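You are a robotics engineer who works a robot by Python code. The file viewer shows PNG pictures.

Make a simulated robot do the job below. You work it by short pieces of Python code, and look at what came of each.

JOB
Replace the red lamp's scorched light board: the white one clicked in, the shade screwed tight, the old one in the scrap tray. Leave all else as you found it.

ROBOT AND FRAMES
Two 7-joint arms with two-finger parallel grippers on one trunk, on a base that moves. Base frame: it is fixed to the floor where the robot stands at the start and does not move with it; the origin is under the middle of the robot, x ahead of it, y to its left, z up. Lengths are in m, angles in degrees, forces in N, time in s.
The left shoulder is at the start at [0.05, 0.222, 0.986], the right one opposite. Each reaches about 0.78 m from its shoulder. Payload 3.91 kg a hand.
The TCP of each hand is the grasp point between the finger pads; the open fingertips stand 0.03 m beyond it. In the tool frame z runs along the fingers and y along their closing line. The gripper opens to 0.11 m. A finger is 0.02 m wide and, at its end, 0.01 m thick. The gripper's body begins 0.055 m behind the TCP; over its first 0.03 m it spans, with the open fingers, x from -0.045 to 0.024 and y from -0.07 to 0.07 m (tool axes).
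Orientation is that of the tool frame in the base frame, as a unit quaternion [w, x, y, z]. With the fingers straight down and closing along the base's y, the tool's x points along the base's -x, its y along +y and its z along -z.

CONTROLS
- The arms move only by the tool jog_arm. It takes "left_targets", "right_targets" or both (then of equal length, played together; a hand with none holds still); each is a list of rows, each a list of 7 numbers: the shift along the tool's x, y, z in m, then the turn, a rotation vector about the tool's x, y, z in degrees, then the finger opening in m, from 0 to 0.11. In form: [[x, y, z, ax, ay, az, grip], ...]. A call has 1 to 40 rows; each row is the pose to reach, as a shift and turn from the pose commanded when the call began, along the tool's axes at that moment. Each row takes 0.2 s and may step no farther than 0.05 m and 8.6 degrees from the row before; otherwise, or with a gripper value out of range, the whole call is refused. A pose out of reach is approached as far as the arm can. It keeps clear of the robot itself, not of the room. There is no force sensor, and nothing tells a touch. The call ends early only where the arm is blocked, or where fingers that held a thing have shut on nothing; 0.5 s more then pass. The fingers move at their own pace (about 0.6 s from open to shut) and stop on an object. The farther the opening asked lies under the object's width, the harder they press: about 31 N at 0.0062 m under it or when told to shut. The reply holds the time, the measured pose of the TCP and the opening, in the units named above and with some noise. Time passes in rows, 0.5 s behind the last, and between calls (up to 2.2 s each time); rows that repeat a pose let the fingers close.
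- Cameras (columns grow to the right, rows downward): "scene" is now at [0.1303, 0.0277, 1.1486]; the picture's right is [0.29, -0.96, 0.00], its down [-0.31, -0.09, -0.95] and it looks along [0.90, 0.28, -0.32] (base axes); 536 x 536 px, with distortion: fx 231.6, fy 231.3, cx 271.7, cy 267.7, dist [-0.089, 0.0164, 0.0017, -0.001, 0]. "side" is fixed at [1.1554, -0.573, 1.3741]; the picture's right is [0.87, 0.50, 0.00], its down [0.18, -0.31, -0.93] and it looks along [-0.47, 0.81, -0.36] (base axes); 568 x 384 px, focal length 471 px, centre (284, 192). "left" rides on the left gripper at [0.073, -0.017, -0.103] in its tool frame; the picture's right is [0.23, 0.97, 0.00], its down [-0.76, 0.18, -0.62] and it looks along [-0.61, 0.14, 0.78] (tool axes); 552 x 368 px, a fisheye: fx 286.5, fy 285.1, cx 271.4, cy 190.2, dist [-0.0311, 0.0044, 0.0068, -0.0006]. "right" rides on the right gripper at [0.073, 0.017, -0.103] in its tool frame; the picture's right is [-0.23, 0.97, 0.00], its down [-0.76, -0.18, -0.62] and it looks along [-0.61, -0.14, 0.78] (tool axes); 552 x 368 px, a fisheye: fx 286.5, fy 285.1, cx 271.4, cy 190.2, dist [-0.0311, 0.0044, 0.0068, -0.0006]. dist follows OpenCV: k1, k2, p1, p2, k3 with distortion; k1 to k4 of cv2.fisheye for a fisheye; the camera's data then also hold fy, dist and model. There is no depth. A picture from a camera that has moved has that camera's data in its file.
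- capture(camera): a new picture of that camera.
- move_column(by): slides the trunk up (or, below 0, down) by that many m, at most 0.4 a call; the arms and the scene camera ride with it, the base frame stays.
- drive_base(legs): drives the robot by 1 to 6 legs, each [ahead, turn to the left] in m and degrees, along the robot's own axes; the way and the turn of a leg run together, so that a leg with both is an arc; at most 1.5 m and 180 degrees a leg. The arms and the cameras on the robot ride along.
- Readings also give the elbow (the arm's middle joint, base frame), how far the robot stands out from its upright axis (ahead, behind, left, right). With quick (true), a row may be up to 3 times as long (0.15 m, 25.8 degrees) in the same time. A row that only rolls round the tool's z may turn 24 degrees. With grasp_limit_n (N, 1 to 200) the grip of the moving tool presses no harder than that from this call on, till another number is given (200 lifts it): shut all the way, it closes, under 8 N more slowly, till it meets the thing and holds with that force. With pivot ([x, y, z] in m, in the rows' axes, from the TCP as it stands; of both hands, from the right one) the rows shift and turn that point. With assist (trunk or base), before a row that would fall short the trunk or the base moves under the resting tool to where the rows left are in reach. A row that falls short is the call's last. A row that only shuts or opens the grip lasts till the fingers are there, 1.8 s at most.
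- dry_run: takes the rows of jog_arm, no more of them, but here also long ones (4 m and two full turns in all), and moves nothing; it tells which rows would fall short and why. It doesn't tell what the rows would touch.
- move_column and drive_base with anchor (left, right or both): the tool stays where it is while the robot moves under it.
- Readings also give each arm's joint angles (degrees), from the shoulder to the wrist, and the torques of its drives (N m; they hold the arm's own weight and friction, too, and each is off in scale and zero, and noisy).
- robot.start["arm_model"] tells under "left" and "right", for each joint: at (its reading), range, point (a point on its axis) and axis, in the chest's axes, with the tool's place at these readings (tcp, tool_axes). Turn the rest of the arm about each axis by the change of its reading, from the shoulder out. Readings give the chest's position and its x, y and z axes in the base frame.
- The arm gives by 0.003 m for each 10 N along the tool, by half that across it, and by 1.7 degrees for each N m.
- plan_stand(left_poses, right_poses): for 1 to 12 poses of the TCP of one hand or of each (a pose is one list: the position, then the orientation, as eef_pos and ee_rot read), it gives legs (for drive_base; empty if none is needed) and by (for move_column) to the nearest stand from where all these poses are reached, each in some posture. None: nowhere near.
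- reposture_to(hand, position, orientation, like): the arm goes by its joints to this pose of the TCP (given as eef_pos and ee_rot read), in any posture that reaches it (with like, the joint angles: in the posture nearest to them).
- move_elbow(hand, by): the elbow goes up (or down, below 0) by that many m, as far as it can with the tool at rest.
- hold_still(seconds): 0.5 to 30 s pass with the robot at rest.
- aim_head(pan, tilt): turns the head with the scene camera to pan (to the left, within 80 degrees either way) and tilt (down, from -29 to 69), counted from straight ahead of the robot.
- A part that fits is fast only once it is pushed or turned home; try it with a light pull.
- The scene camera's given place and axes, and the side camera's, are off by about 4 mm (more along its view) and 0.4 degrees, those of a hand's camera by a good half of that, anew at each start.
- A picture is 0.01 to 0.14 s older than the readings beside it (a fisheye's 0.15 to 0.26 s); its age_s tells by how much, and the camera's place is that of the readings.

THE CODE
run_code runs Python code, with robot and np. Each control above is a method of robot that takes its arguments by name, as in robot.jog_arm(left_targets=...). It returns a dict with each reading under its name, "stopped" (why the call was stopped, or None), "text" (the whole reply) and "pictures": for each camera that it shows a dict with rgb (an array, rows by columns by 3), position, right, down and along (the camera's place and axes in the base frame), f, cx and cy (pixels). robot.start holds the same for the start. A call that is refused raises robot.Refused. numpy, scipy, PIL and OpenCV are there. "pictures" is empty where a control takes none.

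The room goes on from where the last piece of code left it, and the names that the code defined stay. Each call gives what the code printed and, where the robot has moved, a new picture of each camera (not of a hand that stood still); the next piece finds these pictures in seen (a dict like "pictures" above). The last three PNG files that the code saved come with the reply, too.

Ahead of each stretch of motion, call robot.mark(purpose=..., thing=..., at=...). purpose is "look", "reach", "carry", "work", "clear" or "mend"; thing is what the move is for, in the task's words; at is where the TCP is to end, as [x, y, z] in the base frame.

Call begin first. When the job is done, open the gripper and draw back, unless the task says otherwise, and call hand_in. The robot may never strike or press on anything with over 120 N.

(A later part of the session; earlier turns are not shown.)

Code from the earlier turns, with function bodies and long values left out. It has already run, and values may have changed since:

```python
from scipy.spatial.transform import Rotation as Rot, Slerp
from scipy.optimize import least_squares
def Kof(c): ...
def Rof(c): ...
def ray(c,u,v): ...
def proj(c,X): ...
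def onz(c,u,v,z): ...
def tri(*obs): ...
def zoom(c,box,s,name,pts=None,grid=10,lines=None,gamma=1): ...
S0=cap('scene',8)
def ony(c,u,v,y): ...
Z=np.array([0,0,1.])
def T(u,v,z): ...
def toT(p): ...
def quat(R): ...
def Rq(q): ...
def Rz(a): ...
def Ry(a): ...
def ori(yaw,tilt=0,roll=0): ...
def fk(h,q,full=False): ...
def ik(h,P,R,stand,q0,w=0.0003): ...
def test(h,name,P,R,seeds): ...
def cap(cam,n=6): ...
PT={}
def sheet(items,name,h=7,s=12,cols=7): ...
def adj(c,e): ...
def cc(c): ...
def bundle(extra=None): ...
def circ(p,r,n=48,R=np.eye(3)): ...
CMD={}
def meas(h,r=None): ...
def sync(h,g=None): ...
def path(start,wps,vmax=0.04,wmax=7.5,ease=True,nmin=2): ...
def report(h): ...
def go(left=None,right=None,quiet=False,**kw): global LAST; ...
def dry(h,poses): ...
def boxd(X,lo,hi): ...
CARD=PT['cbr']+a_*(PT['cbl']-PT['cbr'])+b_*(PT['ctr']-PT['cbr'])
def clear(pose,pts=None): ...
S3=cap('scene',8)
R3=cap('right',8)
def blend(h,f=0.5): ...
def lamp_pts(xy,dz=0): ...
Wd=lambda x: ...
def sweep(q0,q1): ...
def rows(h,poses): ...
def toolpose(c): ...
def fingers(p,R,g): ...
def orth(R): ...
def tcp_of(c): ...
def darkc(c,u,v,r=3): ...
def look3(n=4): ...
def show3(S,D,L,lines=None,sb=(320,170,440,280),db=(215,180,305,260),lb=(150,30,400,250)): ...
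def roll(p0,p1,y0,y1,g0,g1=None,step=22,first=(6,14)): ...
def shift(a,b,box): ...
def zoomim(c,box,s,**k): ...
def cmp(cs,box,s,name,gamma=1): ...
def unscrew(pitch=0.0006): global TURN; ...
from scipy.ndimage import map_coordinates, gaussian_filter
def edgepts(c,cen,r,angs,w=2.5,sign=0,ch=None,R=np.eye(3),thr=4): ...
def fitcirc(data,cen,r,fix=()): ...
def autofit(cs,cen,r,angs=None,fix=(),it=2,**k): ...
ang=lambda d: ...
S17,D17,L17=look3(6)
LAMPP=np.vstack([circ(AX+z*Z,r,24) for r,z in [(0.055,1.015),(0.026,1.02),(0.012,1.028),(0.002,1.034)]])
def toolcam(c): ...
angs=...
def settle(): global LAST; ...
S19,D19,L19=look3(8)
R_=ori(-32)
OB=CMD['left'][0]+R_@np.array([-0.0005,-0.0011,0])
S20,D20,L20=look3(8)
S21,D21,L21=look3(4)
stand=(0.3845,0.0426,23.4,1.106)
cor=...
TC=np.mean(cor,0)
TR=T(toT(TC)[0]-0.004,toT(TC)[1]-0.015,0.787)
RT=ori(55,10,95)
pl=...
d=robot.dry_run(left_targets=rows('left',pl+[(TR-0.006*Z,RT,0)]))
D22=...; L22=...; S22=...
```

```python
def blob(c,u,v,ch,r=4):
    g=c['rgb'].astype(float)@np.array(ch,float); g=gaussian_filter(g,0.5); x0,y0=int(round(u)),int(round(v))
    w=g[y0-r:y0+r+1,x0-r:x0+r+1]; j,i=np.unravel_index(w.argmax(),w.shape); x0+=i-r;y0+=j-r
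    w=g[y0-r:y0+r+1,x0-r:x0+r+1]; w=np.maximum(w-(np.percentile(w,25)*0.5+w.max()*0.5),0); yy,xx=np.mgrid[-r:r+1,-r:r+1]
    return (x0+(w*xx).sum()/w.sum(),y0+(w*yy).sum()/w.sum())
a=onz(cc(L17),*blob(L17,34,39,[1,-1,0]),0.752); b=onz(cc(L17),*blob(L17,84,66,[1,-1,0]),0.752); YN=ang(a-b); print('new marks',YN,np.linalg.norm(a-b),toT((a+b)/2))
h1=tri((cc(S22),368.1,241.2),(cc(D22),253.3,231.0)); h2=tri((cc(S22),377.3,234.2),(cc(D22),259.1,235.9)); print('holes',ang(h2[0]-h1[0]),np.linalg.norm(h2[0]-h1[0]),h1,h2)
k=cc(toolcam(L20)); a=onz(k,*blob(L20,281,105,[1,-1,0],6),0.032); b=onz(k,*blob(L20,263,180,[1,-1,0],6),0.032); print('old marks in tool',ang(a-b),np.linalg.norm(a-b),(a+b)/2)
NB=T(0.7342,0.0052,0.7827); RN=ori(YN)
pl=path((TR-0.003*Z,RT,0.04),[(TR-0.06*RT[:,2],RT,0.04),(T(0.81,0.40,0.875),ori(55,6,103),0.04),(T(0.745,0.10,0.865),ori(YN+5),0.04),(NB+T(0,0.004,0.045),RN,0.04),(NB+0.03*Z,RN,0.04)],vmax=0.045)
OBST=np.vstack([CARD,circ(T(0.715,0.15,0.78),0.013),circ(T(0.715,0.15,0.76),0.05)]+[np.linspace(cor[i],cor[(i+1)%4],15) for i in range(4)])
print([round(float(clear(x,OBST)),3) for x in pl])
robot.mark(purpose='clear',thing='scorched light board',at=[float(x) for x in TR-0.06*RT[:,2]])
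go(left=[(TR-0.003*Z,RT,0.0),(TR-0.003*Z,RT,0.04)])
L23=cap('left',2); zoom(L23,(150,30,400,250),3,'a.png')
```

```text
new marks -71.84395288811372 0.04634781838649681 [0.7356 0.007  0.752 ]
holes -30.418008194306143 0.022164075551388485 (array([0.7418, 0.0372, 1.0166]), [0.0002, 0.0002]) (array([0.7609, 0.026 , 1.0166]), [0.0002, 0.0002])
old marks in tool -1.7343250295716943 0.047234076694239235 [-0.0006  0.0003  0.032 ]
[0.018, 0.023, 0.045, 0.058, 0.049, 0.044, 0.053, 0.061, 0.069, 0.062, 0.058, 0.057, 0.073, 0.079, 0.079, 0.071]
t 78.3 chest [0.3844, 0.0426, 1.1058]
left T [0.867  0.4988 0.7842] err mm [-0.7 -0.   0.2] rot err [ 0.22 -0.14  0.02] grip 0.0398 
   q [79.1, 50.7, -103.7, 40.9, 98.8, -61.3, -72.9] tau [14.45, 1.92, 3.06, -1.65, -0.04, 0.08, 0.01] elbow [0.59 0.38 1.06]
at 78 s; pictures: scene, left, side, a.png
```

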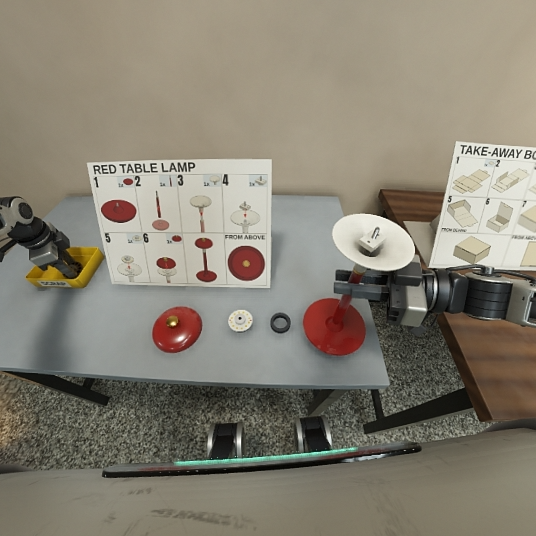

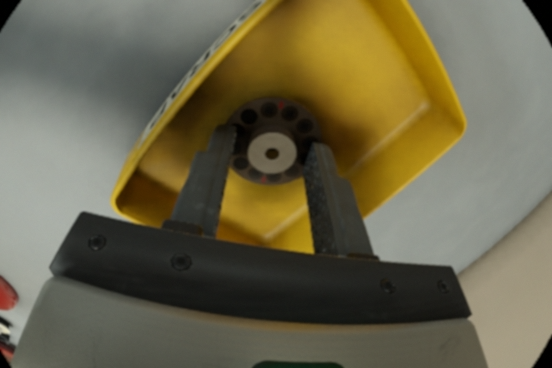

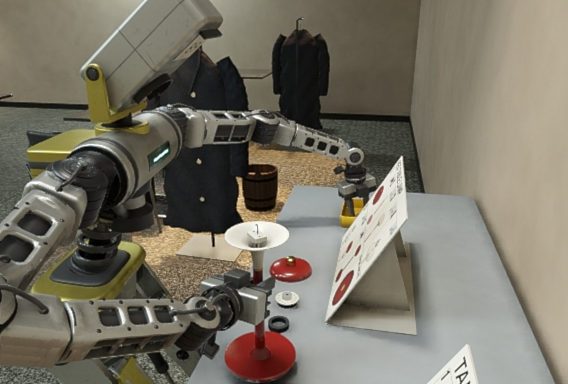

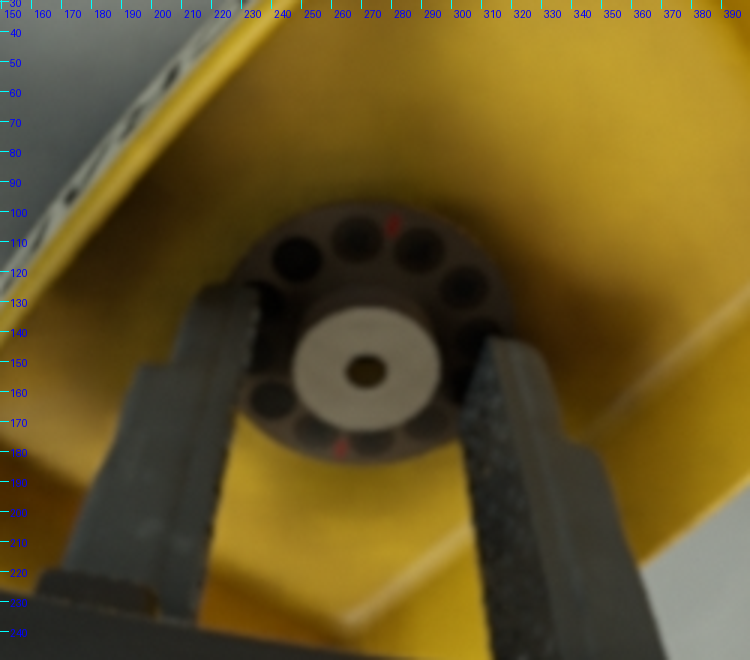

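```python
robot.mark(purpose='reach',thing='white light board',at=[float(x) for x in NB])
def soft(pl):
    # end a path with a short last step so the hand is at rest for the picture
    a,b=pl[-2],pl[-1]; d=b[0]-a[0]; d=d/np.linalg.norm(d)
    return pl[:-1]+[(b[0]-0.004*d,b[1],b[2]),(b[0]-0.0007*d,b[1],b[2]),b]
go(left=soft(pl))
S24,D24,L24=look3(6)
print('hub',autofit([toolcam(L24)],np.array([0,0,0.051]),0.0122,fix=(2,3),w=4,it=3,thr=2))
print('disc',autofit([toolcam(L24)],np.array([0,0,0.061]),0.027,angs=[list(range(-70,130,6))+list(range(160,215,6))],fix=(2,),w=4,sign=-1,it=3))
zoom(L24,(190,60,350,200),7,'a.png'); zoom(S24,(15,225,115,300),8,'b.png'); zoom(D24,(260,255,320,320),12,'c.png',lines=[proj(cc(D24),l) for l in fingers(*CMD['left'])+[circ(PT['hole'],0.012),circ(PT['hole']-0.01*Z,0.027)]])
```

```text
t 82.3 chest [0.3844, 0.0427, 1.1061]
left T [0.7347 0.0048 0.8134] err mm [ 0.5 -0.4  0.7] rot err [ 0.09 -0.07 -0.08] grip 0.0398 
   q [87.8, 23.6, -107.9, 109.4, 81.6, -72.9, -7.9] tau [12.38, 0.36, 4.14, 0.88, -0.01, 0.0, 0.03] elbow [0.68 0.28 1.09]
hub (array([-0.001 , -0.0007,  0.051 ]), np.float64(0.0122), 0.19495534599935993)
disc (array([-0.0012, -0.0006,  0.061 ]), np.float64(0.027489617779250082), 0.08078233595735268)
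at 82 s; pictures: scene, left, side, a.png, b.png, c.png
```

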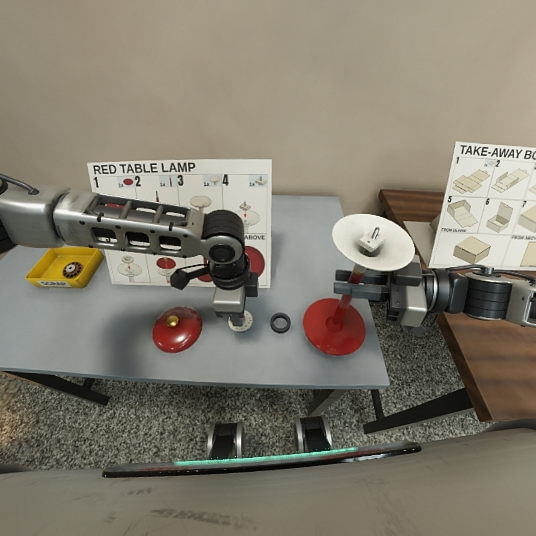

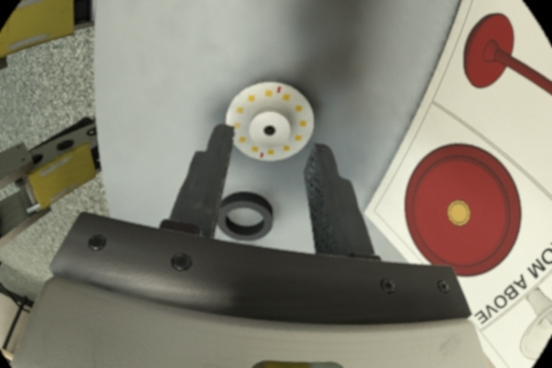

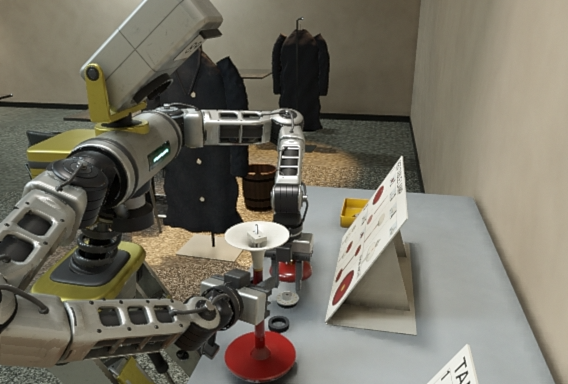

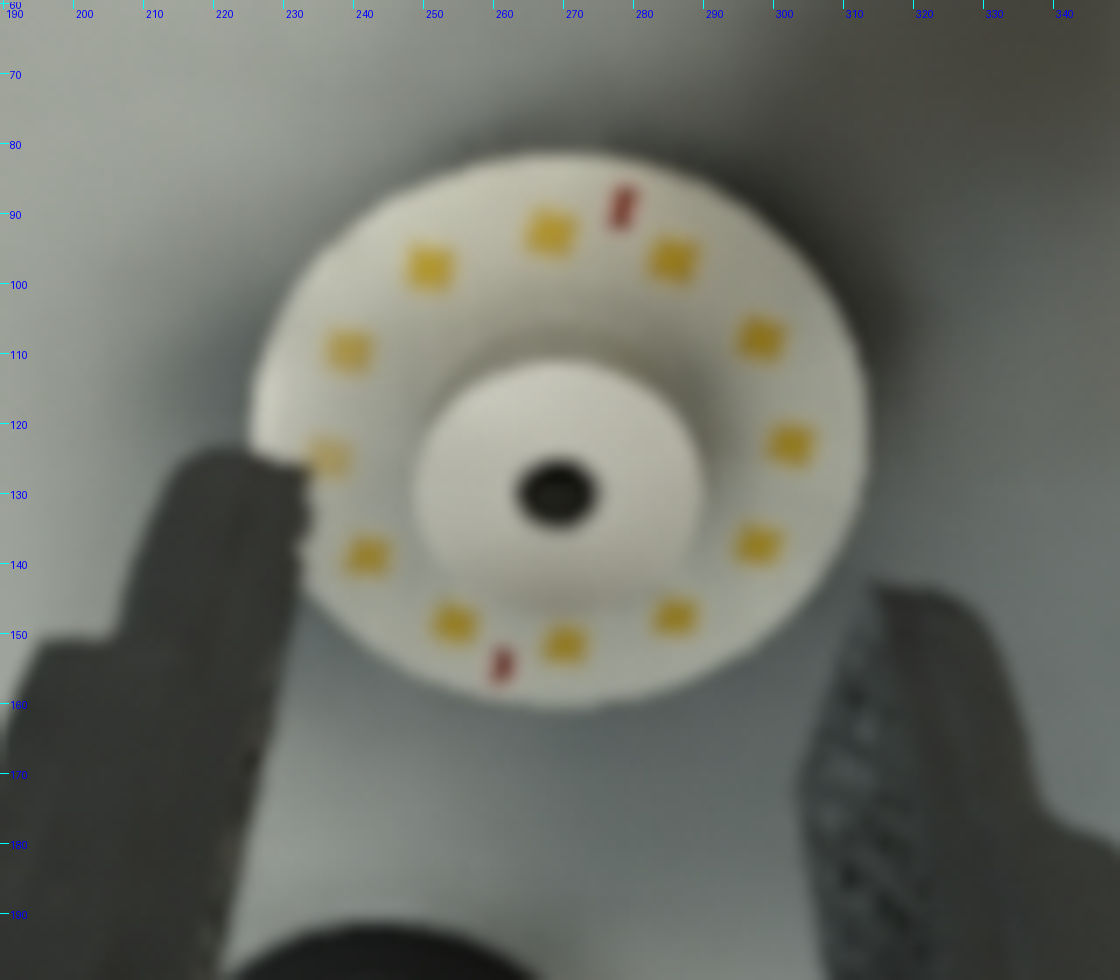

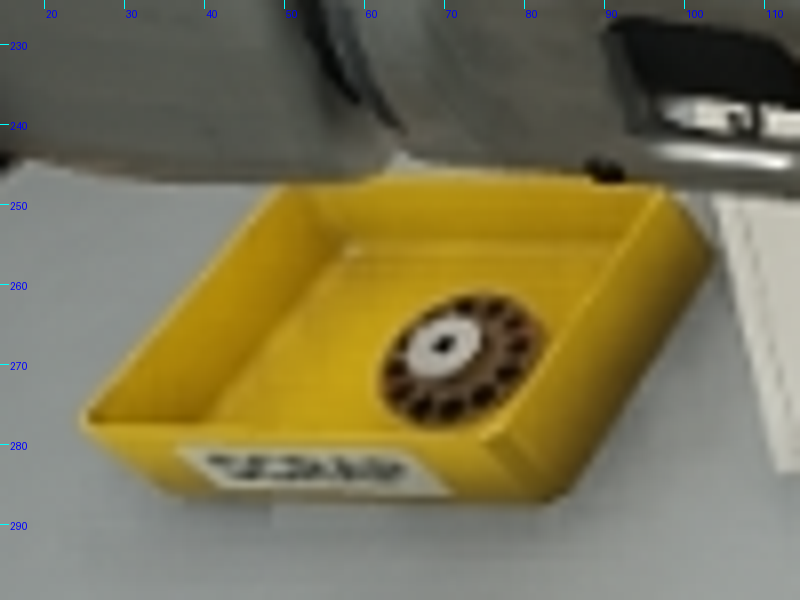

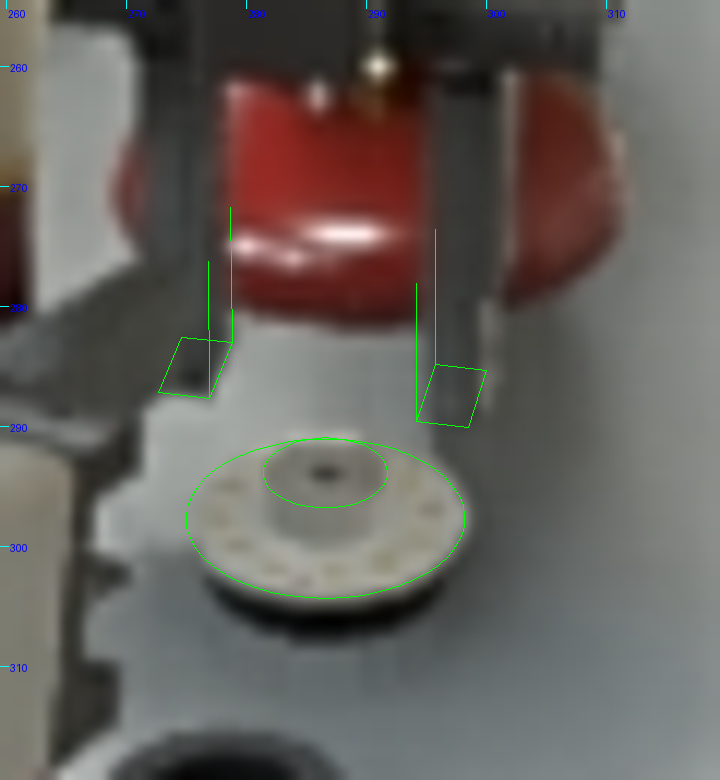

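```python
def leds(x,r):
    a=np.radians(15+30*np.arange(12)+x[3]); P=np.c_[r*np.cos(a),r*np.sin(a),0*a]
    a=np.radians(np.array([0,180])+x[3]); P=np.vstack([P,np.c_[0.0235*np.cos(a),0.0235*np.sin(a),0*a]])
    if len(x)>4: P=Rot.from_rotvec([x[4],x[5],0],degrees=True).apply(P)
    return P+np.array(x[:3])/1000
def cent(c,u,v,ch,r):
    g=gaussian_filter(c['rgb'].astype(float)@np.array(ch,float),0.5)
    for i in range(6):
        yy,xx=np.mgrid[-r:r+.1:.5,-r:r+.1:.5]; m=xx**2+yy**2<=r*r; w=map_coordinates(g,[v+yy,u+xx],order=1)
        lo,hi=np.percentile(w[m],15),np.percentile(w[m],85); w=np.clip((w-lo)/(hi-lo)-0.35,0,0.3)*m
        u+=(w*xx).sum()/w.sum(); v+=(w*yy).sum()/w.sum()
    return u,v
def fitboard(L,x0,idx,ch,rad,r=0.0205,tilt=False):
    k=cc(toolcam(L)); x=np.array(list(x0)+([0,0] if tilt else []),float)
    for it in range(2):
        pr=proj(k,leds(x,r)); ob=np.array([cent(L,*pr[i],ch if i<12 else [1,-1,0],rad if i<12 else 5) for i in idx])
        s=least_squares(lambda y:(proj(k,leds(y,r))[idx]-ob).ravel(),x,loss='soft_l1',f_scale=0.3); x=s.x
    return x.round(2),round(float(np.sqrt(np.mean(s.fun**2))),2)
YEL=[.5,.5,-1]
print('new L24',fitboard(L24,[-1,-.7,61,0],[0,1,2,3,4,5,6,7,9,10,11,12,13],YEL,6))
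print('new L24 tilt',fitboard(L24,[-1,-.7,61,0],[0,1,2,3,4,5,6,7,9,10,11,12,13],YEL,6,tilt=True))
print('old L19',fitboard(L19,[-.5,-1.1,63,-1.7],[0,1,2,7,9,10,11,12,13],[-1,0,0],8))
print('old L20',fitboard(L20,[0,0,31,-1.7],[0,1,10,11,12,13],[-1,0,0],10))
for n,L,z in (('L19',L19,0.0535),('L20',L20,0.0215),('L21',L21,0.0215)):
    print(n,autofit([toolcam(L)],np.array([0,0,z]),0.012,fix=(3,),w=4,sign=-1,it=3))
print('L24',autofit([toolcam(L24)],np.array([-.001,-.0007,0.051]),0.012,fix=(3,),w=3,sign=-1,it=3))
print('hole px old',cent(L21,271,154,[-1,-1,-1],11),cent(L22,271,154,[-1,-1,-1],11),'new',cent(L24,269,130,[-1,-1,-1],10))
```

```text
new L24 (array([-1.1 , -0.65, 60.42,  0.06]), 0.07)
new L24 tilt (array([-1.01, -0.68, 60.21,  0.04,  0.02,  0.29]), 0.07)
old L19 (array([-1.61, -0.99, 64.87, -1.61]), 0.16)
old L20 (array([-0.49,  0.26, 31.42, -1.68]), 0.21)
L19 (array([ 0.0013, -0.0015,  0.0496]), np.float64(0.012), 0.09769497225063616)
L20 (array([ 0.0013, -0.0001,  0.0196]), np.float64(0.012), 0.2085013287634644)
L21 (array([ 0.0013, -0.0001,  0.0195]), np.float64(0.012), 0.20479618175267866)
L24 (array([ 0.    , -0.0009,  0.049 ]), np.float64(0.012), 0.10750470776488194)
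hole px old (np.float64(271.05633332073654), np.float64(154.83026848678466)) (np.float64(271.2044622650343), np.float64(154.79703726933457)) new (np.float64(269.17681761857864), np.float64(130.17672797452983))
at 82 s; pictures: none, as the robot has not moved
```

```python
NB=CMD['left'][0]+RN@np.array([-0.0006,-0.0008,0.029]); print(toT(NB))
go(left=path(CMD['left'],[(NB,RN,0.031)],vmax=0.013)+[(NB,RN,0.0)])
S25,D25,L25=look3(6)
print('new in hand',fitboard(L25,[0,0,31,0],[0,1,10,11,5,6,12,13],YEL,7),cent(L25,271,154,[-1,-1,-1],11))
cmp([L21,L25],(200,80,340,230),5,'a.png')
```

```text
[0.7334 0.0046 0.7837]
t 83.9 chest [0.3844, 0.0426, 1.1061]
left T [0.7332 0.0049 0.7843] err mm [-0.2  0.3  0.6] rot err [ 0.03 -0.16  0.02] grip 0.023 
   q [84.5, 22.6, -109.8, 107.3, 78.1, -70.7, -7.8] tau [12.52, 0.87, 4.24, 1.59, 0.14, -0.12, -0.01] elbow [0.68 0.27 1.07]
new in hand (array([-0.54,  0.25, 31.29,  0.06]), 0.08) (np.float64(270.5403353834355), np.float64(154.2884372017604))
at 84 s; pictures: scene, left, side, a.png
```

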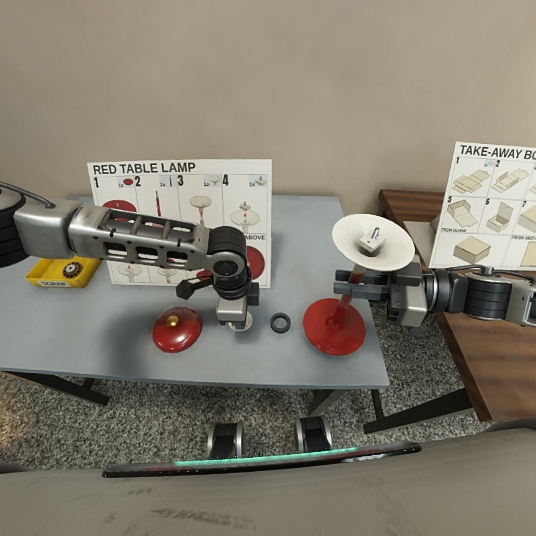

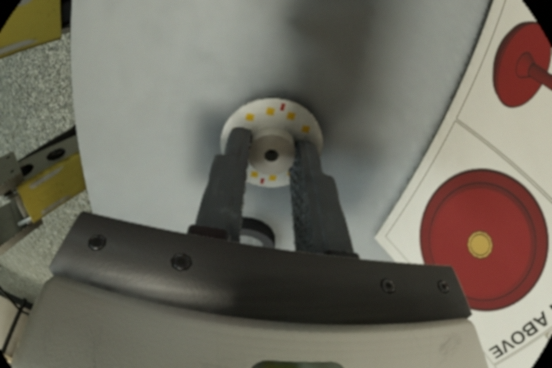

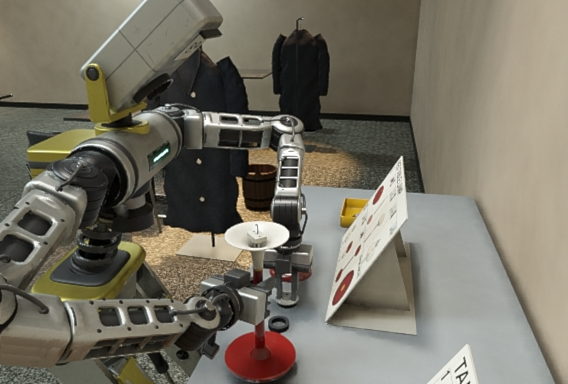

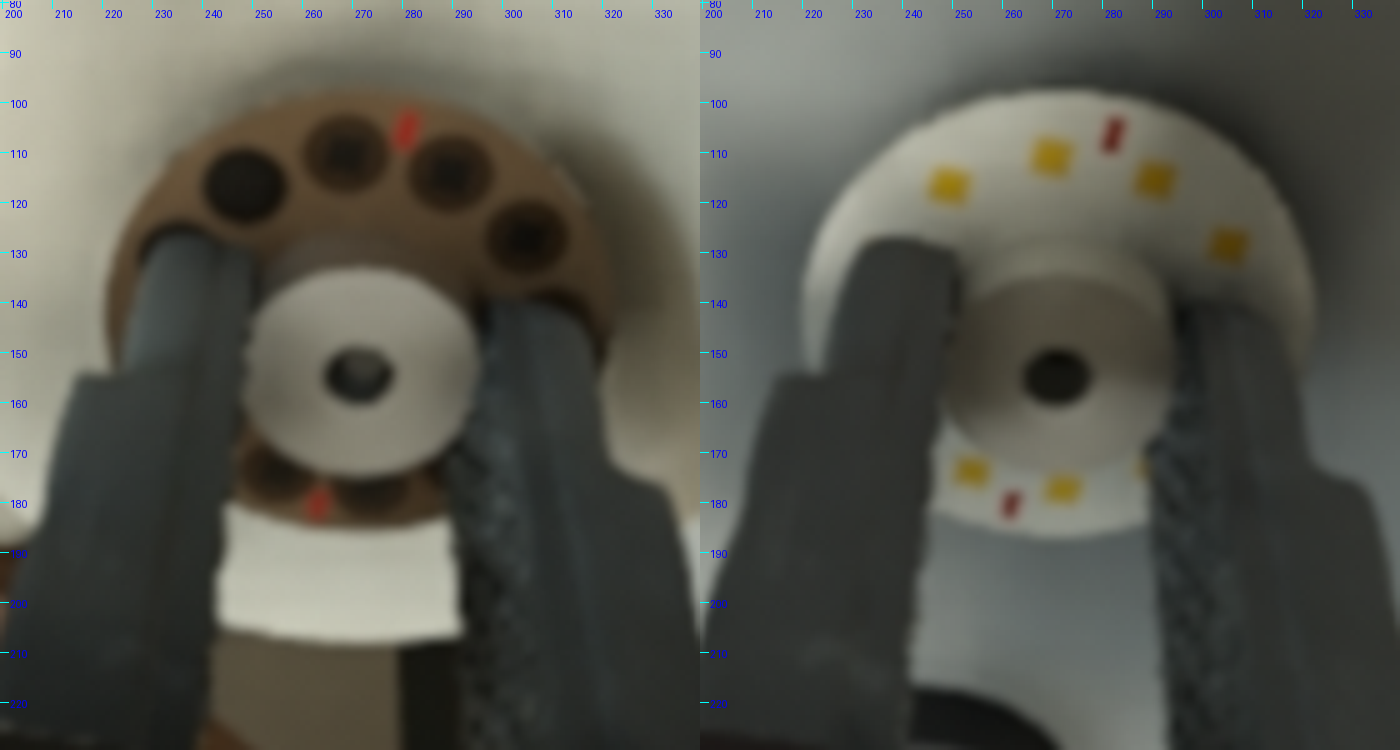

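```python
RI=ori(-30.26)
pl=path(CMD['left'],[(NB+0.04*Z,RN,0),(T(0.731,-0.02,1.01),ori(-50),0),(T(0.727,-0.10,1.095),ori(-36),0),(T(0.7246,-0.18,1.102),RI,0),(OB+0.04*Z,RI,0),(OB+0.024*Z,RI,0)],vmax=0.035)
pl=soft(pl); print([toT(x[0]).round(3).tolist() for x in pl]); print([round(float(clear(x,LAMPP)),3) for x in pl])
d=robot.dry_run(left_targets=rows('left',pl)); print(d['text'])
robot.mark(purpose='carry',thing='white light board',at=[float(x) for x in OB])
go(left=pl)
S26,D26,L26=look3(8)
def cupfit(L,z):
    a=angs+([176,180,184] if z<0.05 else [172,176,180,184,188])
    c,r,e=autofit([toolcam(L)],np.array([0,0,z]),0.0555,angs=[a],fix=(3,),w=4,sign=-1,it=3); return (c*1000).round(2),round(e,2)
print('cup now',cupfit(L26,0.0575),'ref seated',cupfit(L20,0.0335),'ref +10',cupfit(L21,0.0435),'L19',cupfit(L19,0.0655))
print('new in hand',fitboard(L26,[0,0,31,0],[0,1,10,11,5,6,12,13],YEL,7))
show3(S26,D26,L26)
```

```text
[[0.733, 0.005, 0.797], [0.733, 0.005, 0.822], [0.733, 0.004, 0.855], [0.733, 0.001, 0.888], [0.733, -0.002, 0.921], [0.732, -0.007, 0.954], [0.732, -0.014, 0.986], [0.731, -0.023, 1.018], [0.73, -0.039, 1.047], [0.729, -0.06, 1.072], [0.728, -0.087, 1.091], [0.726, -0.12, 1.098], [0.725, -0.153, 1.101], [0.725, -0.186, 1.101], [0.724, -0.203, 1.086], [0.724, -0.203, 1.077], [0.724, -0.203, 1.074], [0.724, -0.203, 1.073]]
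[0.101, 0.101, 0.1, 0.095, 0.091, 0.084, 0.078, 0.084, 0.089, 0.072, 0.061, 0.054, 0.046, 0.037, 0.022, 0.013, 0.01, 0.009]
every row is in reach
t 87.9 chest [0.3844, 0.0427, 1.1062]
left T [ 0.723  -0.2033  1.0735] err mm [-1.3 -0.4  0.3] rot err [0.03 0.11 0.12] grip 0.023 
   q [117.5, -14.2, -88.3, 71.9, 117.0, -93.3, 33.4] tau [10.74, 3.85, 4.16, -3.52, 0.06, -0.06, -0.05] elbow [0.67 0.08 1.24]
cup now (array([-0.76,  1.42, 57.92]), 0.12) ref seated (array([ 0.25,  0.05, 33.48]), 0.16) ref +10 (array([ 0.8 ,  0.59, 42.54]), 0.15) L19 (array([-0.6 , -1.21, 65.77]), 0.14)
new in hand (array([-0.58,  0.29, 31.31,  0.06]), 0.08)
at 88 s; pictures: scene, left, side, a.png, b.png, c.png
```

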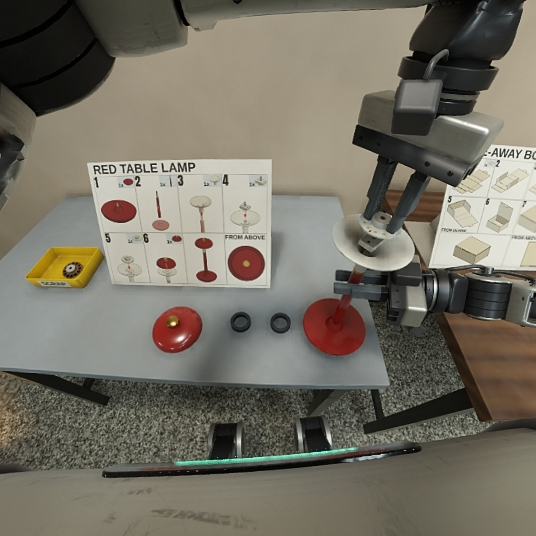

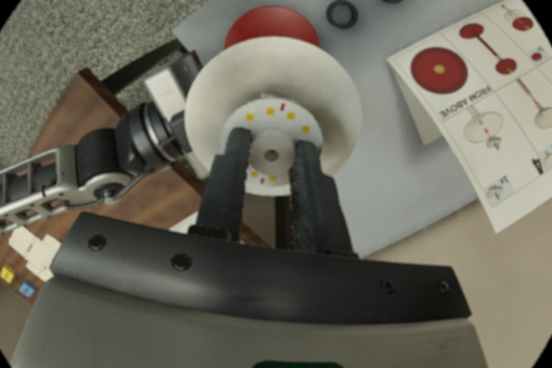

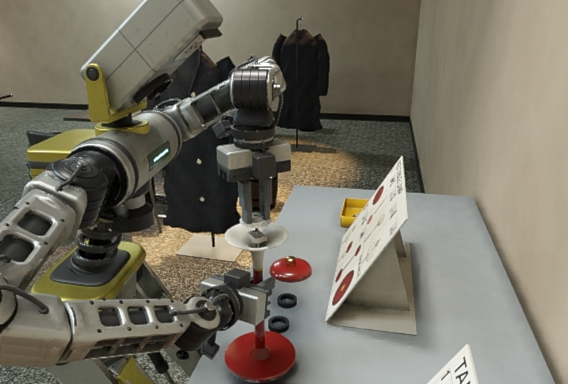

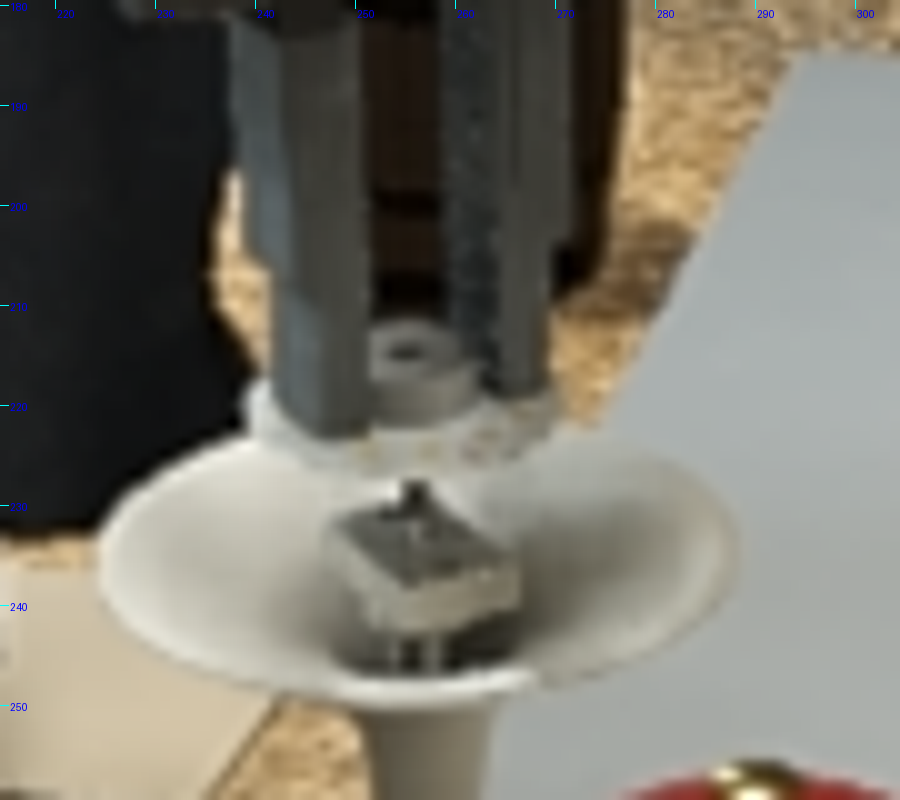

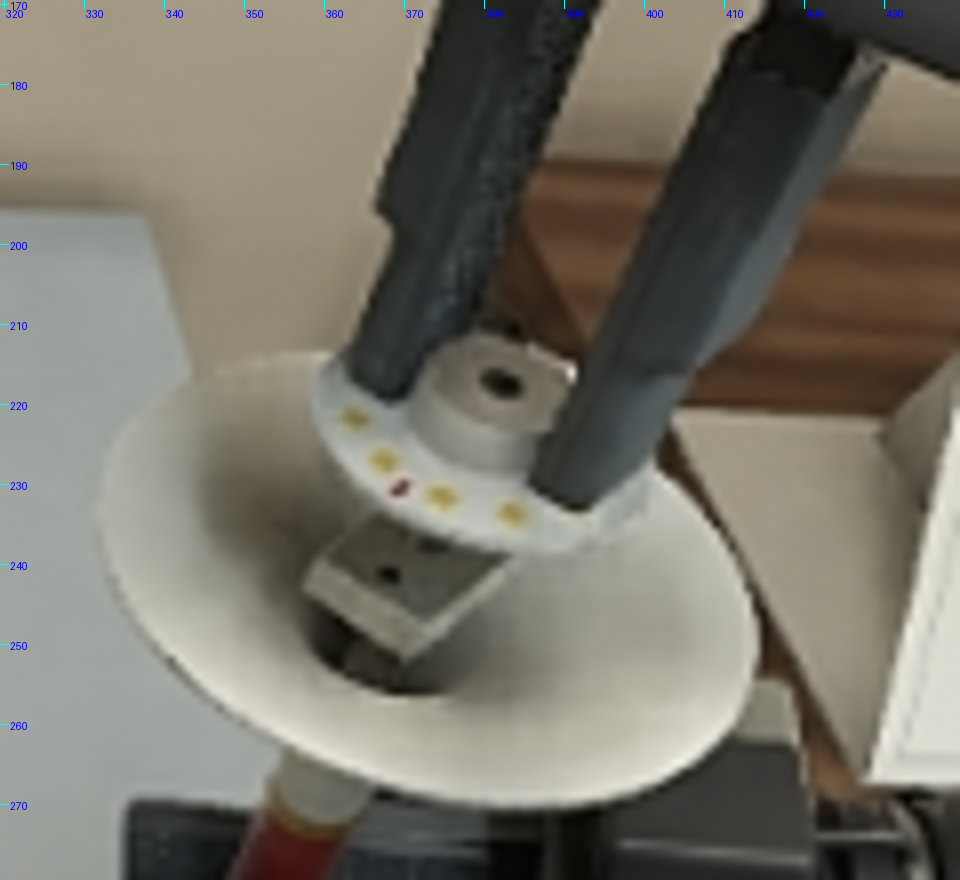

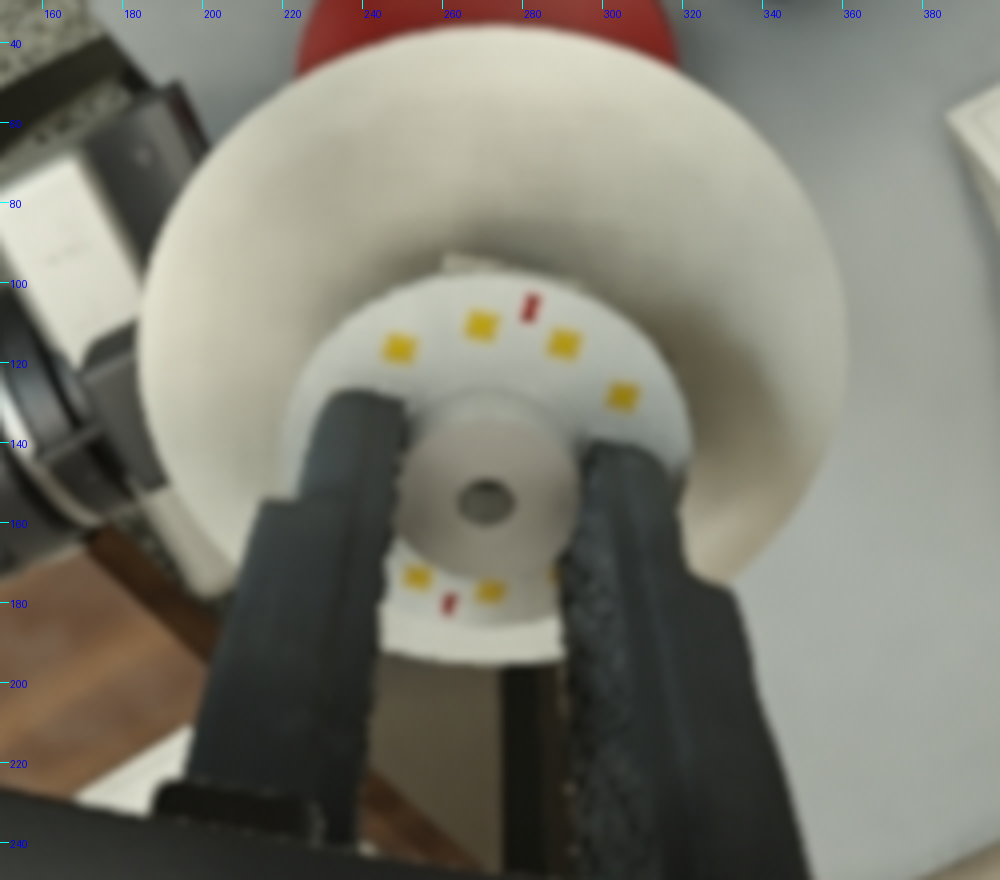

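```python
DK=[-1,-1,-1]
def holepos(S,D,guess):
    a=cent(S,*proj(cc(S),guess)[0],DK,4.5); b=cent(D,*proj(cc(D),guess)[0],DK,2.5)
    X,e=tri((cc(S),*a),(cc(D),*b)); return toT(X),np.round(a,2),np.round(b,2)
print('now',holepos(S26,D26,T(0.724,-0.203,1.0525))); print('old +10',holepos(S21,D21,T(0.7245,-0.203,1.038)))
OB2=OB+T(0.0013,0.0002,0)
robot.mark(purpose='work',thing='white light board',at=[float(x) for x in OB2])
go(left=[(OB2+0.0215*Z,RI,0),(OB2+0.0200*Z,RI,0)])
S27,D27,L27=look3(6); print('cup now',cupfit(L27,0.054)); print('now',holepos(S27,D27,T(0.7248,-0.203,1.0485)))
```

```text
now (array([ 0.7257, -0.2026,  1.0517]), array([382.35, 217.33]), array([257.03, 214.39]))
old +10 (array([ 0.7248, -0.2032,  1.0378]), array([378.91, 225.36]), array([256.06, 222.44]))
t 88.6 chest [0.3845, 0.0427, 1.1062]
left T [ 0.7256 -0.2012  1.0675] err mm [ 0.1  1.5 -1.7] rot err [0.03 0.11 0.12] grip 0.023 
   q [116.9, -14.2, -88.7, 72.0, 116.6, -92.9, 33.3] tau [11.35, 3.93, 4.17, -3.16, 0.01, -0.02, -0.05] elbow [0.67 0.08 1.23]
cup now (array([ 0.08,  0.48, 55.01]), 0.2)
now (array([ 0.726 , -0.2027,  1.047 ]), array([380.56, 219.27]), array([256.61, 217.53]))
at 89 s; pictures: scene, left, side
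```

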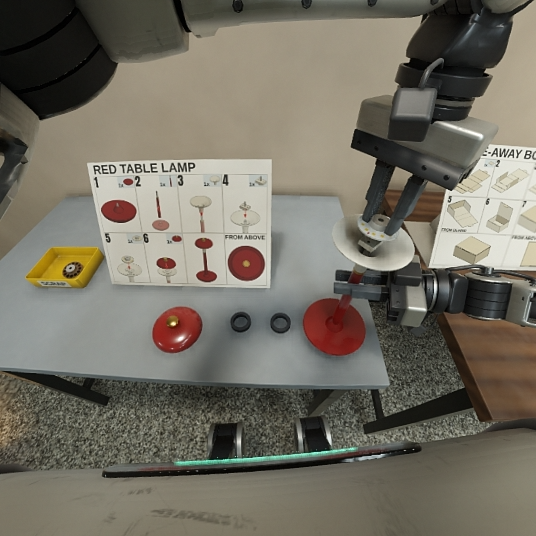

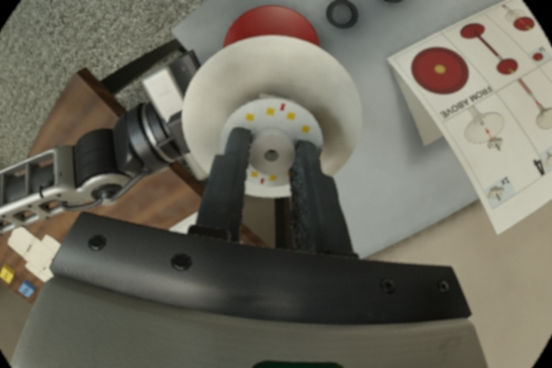

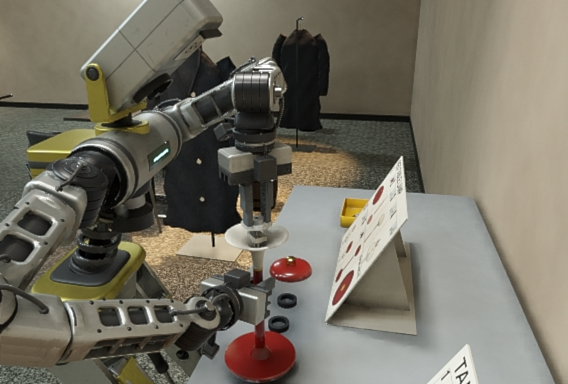

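```python
go(left=[(OB2+dz*Z,RI,0) for dz in (0.018,0.016,0.013,0.010,0.008)]); report('right')
S28,D28,L28=look3(6); print('cup now',cupfit(L28,0.042)); print('new in hand',fitboard(L28,[0,0,31,0],[0,1,10,11,5,6,12,13],YEL,7))
cmp([S21,S28],(320,200,430,285),7,'a.png'); cmp([D21,D28],(215,205,305,275),7,'b.png'); cmp([L21,L28],(200,30,340,230),4,'c.png')
```

```text
t 89.8 chest [0.3845, 0.0427, 1.1062]
left T [ 0.7267 -0.2026  1.0579] err mm [1.1 0.1 0.7] rot err [0.03 0.11 0.23] grip 0.023 
   q [115.9, -14.0, -89.4, 73.2, 115.7, -91.9, 33.9] tau [10.94, 4.26, 4.29, -2.95, 0.02, 0.0, 0.03] elbow [0.67 0.08 1.23]
right T [ 0.7247 -0.1992  0.9156] err mm [-0.3  0.8  3.1] rot err [ 0.12  0.18 -0.01] grip 0.017 
   q [63.4, 84.6, -98.5, 129.7, 5.6, 21.4, 52.4] tau [3.84, 3.75, 3.0, 1.88, -0.18, 0.06, 0.13] elbow [ 0.52 -0.58  1.08]
cup now (array([ 0.48, -0.49, 44.5 ]), 0.19)
new in hand (array([-0.6 ,  0.29, 31.34,  0.07]), 0.08)
at 90 s; pictures: scene, left, side, a.png, b.png, c.png
```

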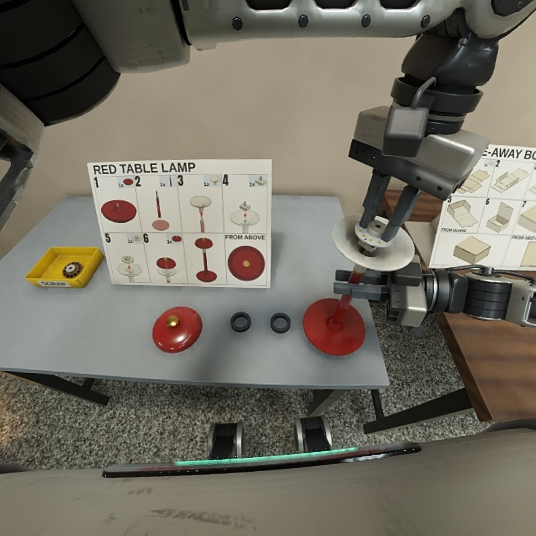

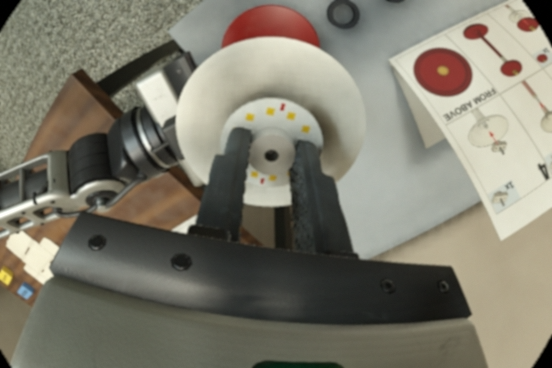

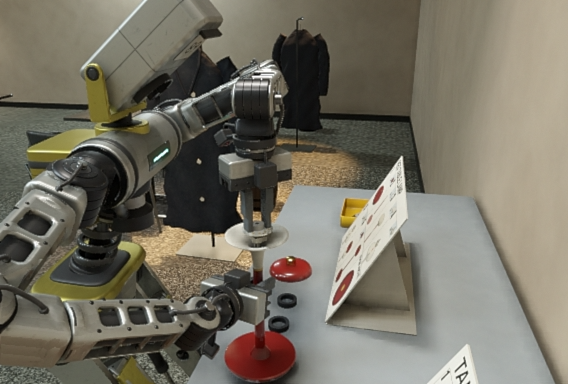

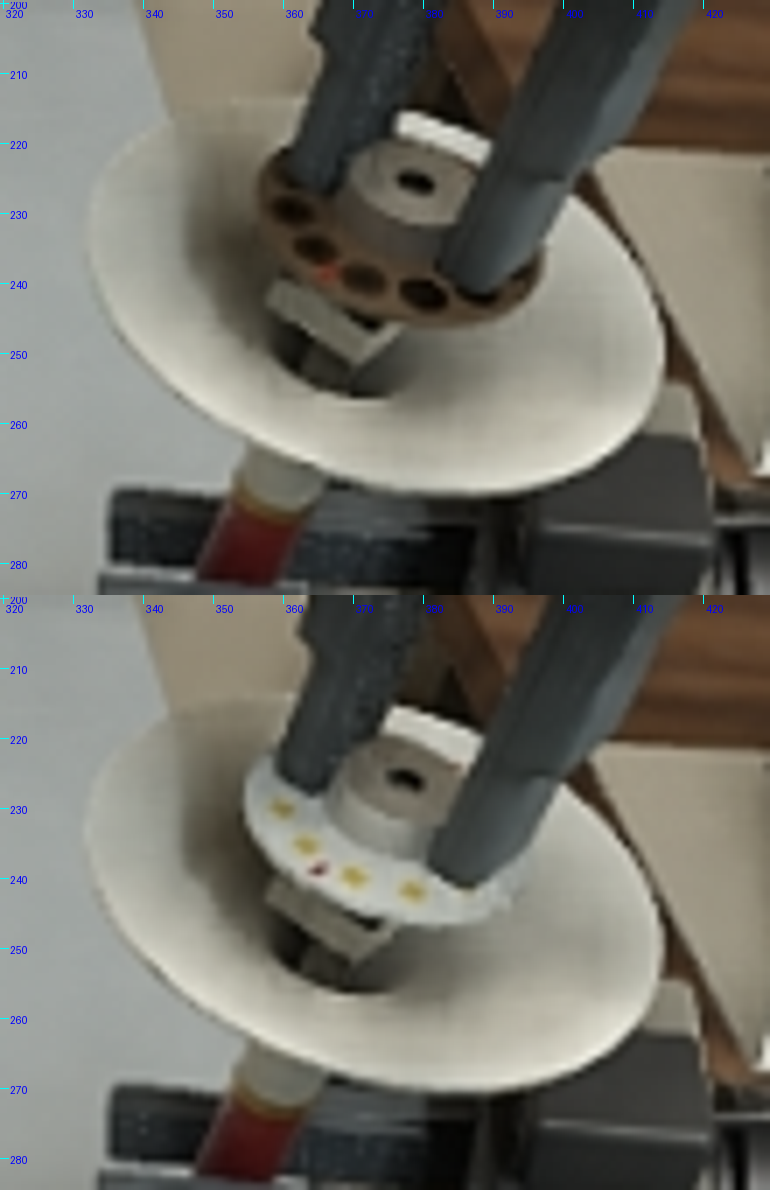

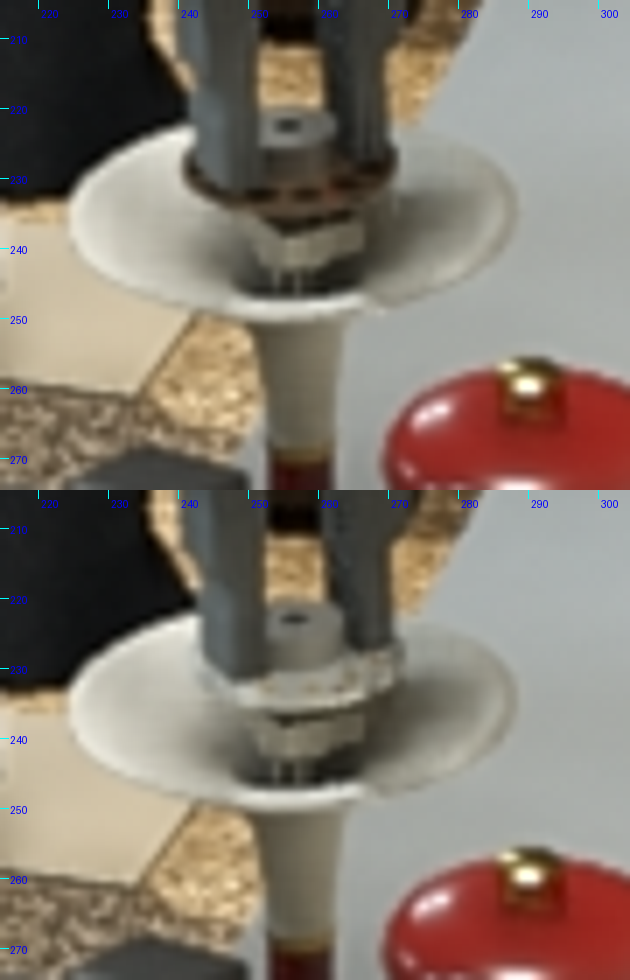

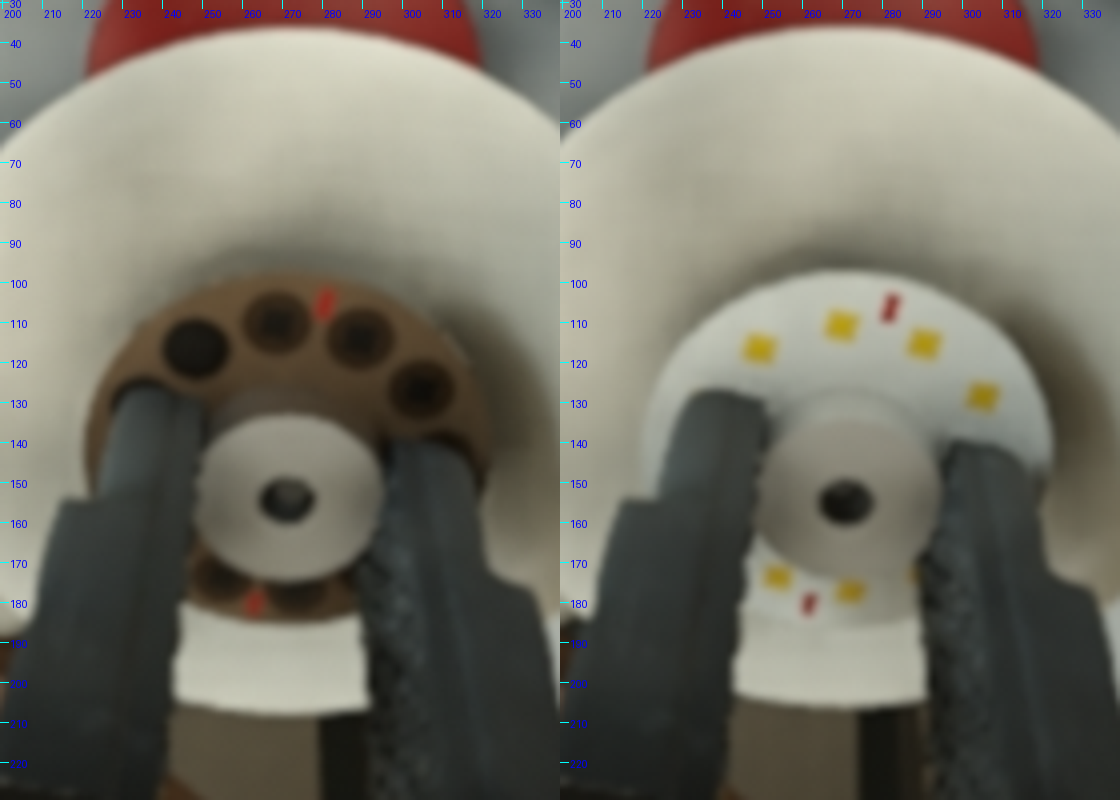

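```python
OB3=OB2+T(-0.0006,-0.0002,0)
go(left=[(OB3+dz*Z,RI,0) for dz in (0.007,0.005,0.003,0.001,-0.001,-0.003,-0.005,-0.007)]); report('right')
S29,D29,L29=look3(6); print('cup now',cupfit(L29,0.034)); print('new in hand',fitboard(L29,[0,0,31,0],[0,1,10,11,5,6,12,13],YEL,7))
cmp([S20,S29],(320,200,430,285),7,'a.png'); cmp([D20,D29],(215,205,305,275),7,'b.png'); cmp([L20,L29],(200,30,340,230),4,'c.png')
```

```text
t 91.6 chest [0.384, 0.0422, 1.1069]
left T [ 0.7258 -0.2024  1.0489] err mm [0.8 0.5 6.7] rot err [ 0.08 -0.14  0.01] grip 0.023 
   q [114.9, -13.8, -89.9, 74.5, 114.8, -90.6, 34.8] tau [5.9, 1.49, 1.53, -0.22, 0.01, 0.28, 0.08] elbow [0.67 0.08 1.23]
right T [ 0.7246 -0.1994  0.9155] err mm [-0.4  0.6  3. ] rot err [ 0.02  0.18 -0.14] grip 0.017 
   q [63.2, 84.6, -98.5, 129.5, 5.9, 21.6, 52.1] tau [3.98, 2.76, 3.29, 2.38, -0.21, 0.37, 0.12] elbow [ 0.52 -0.58  1.08]
cup now (array([-0.03,  0.32, 33.59]), 0.16)
new in hand (array([-0.55,  0.28, 31.23,  0.05]), 0.08)
at 92 s; pictures: scene, left, side, a.png, b.png, c.png
```

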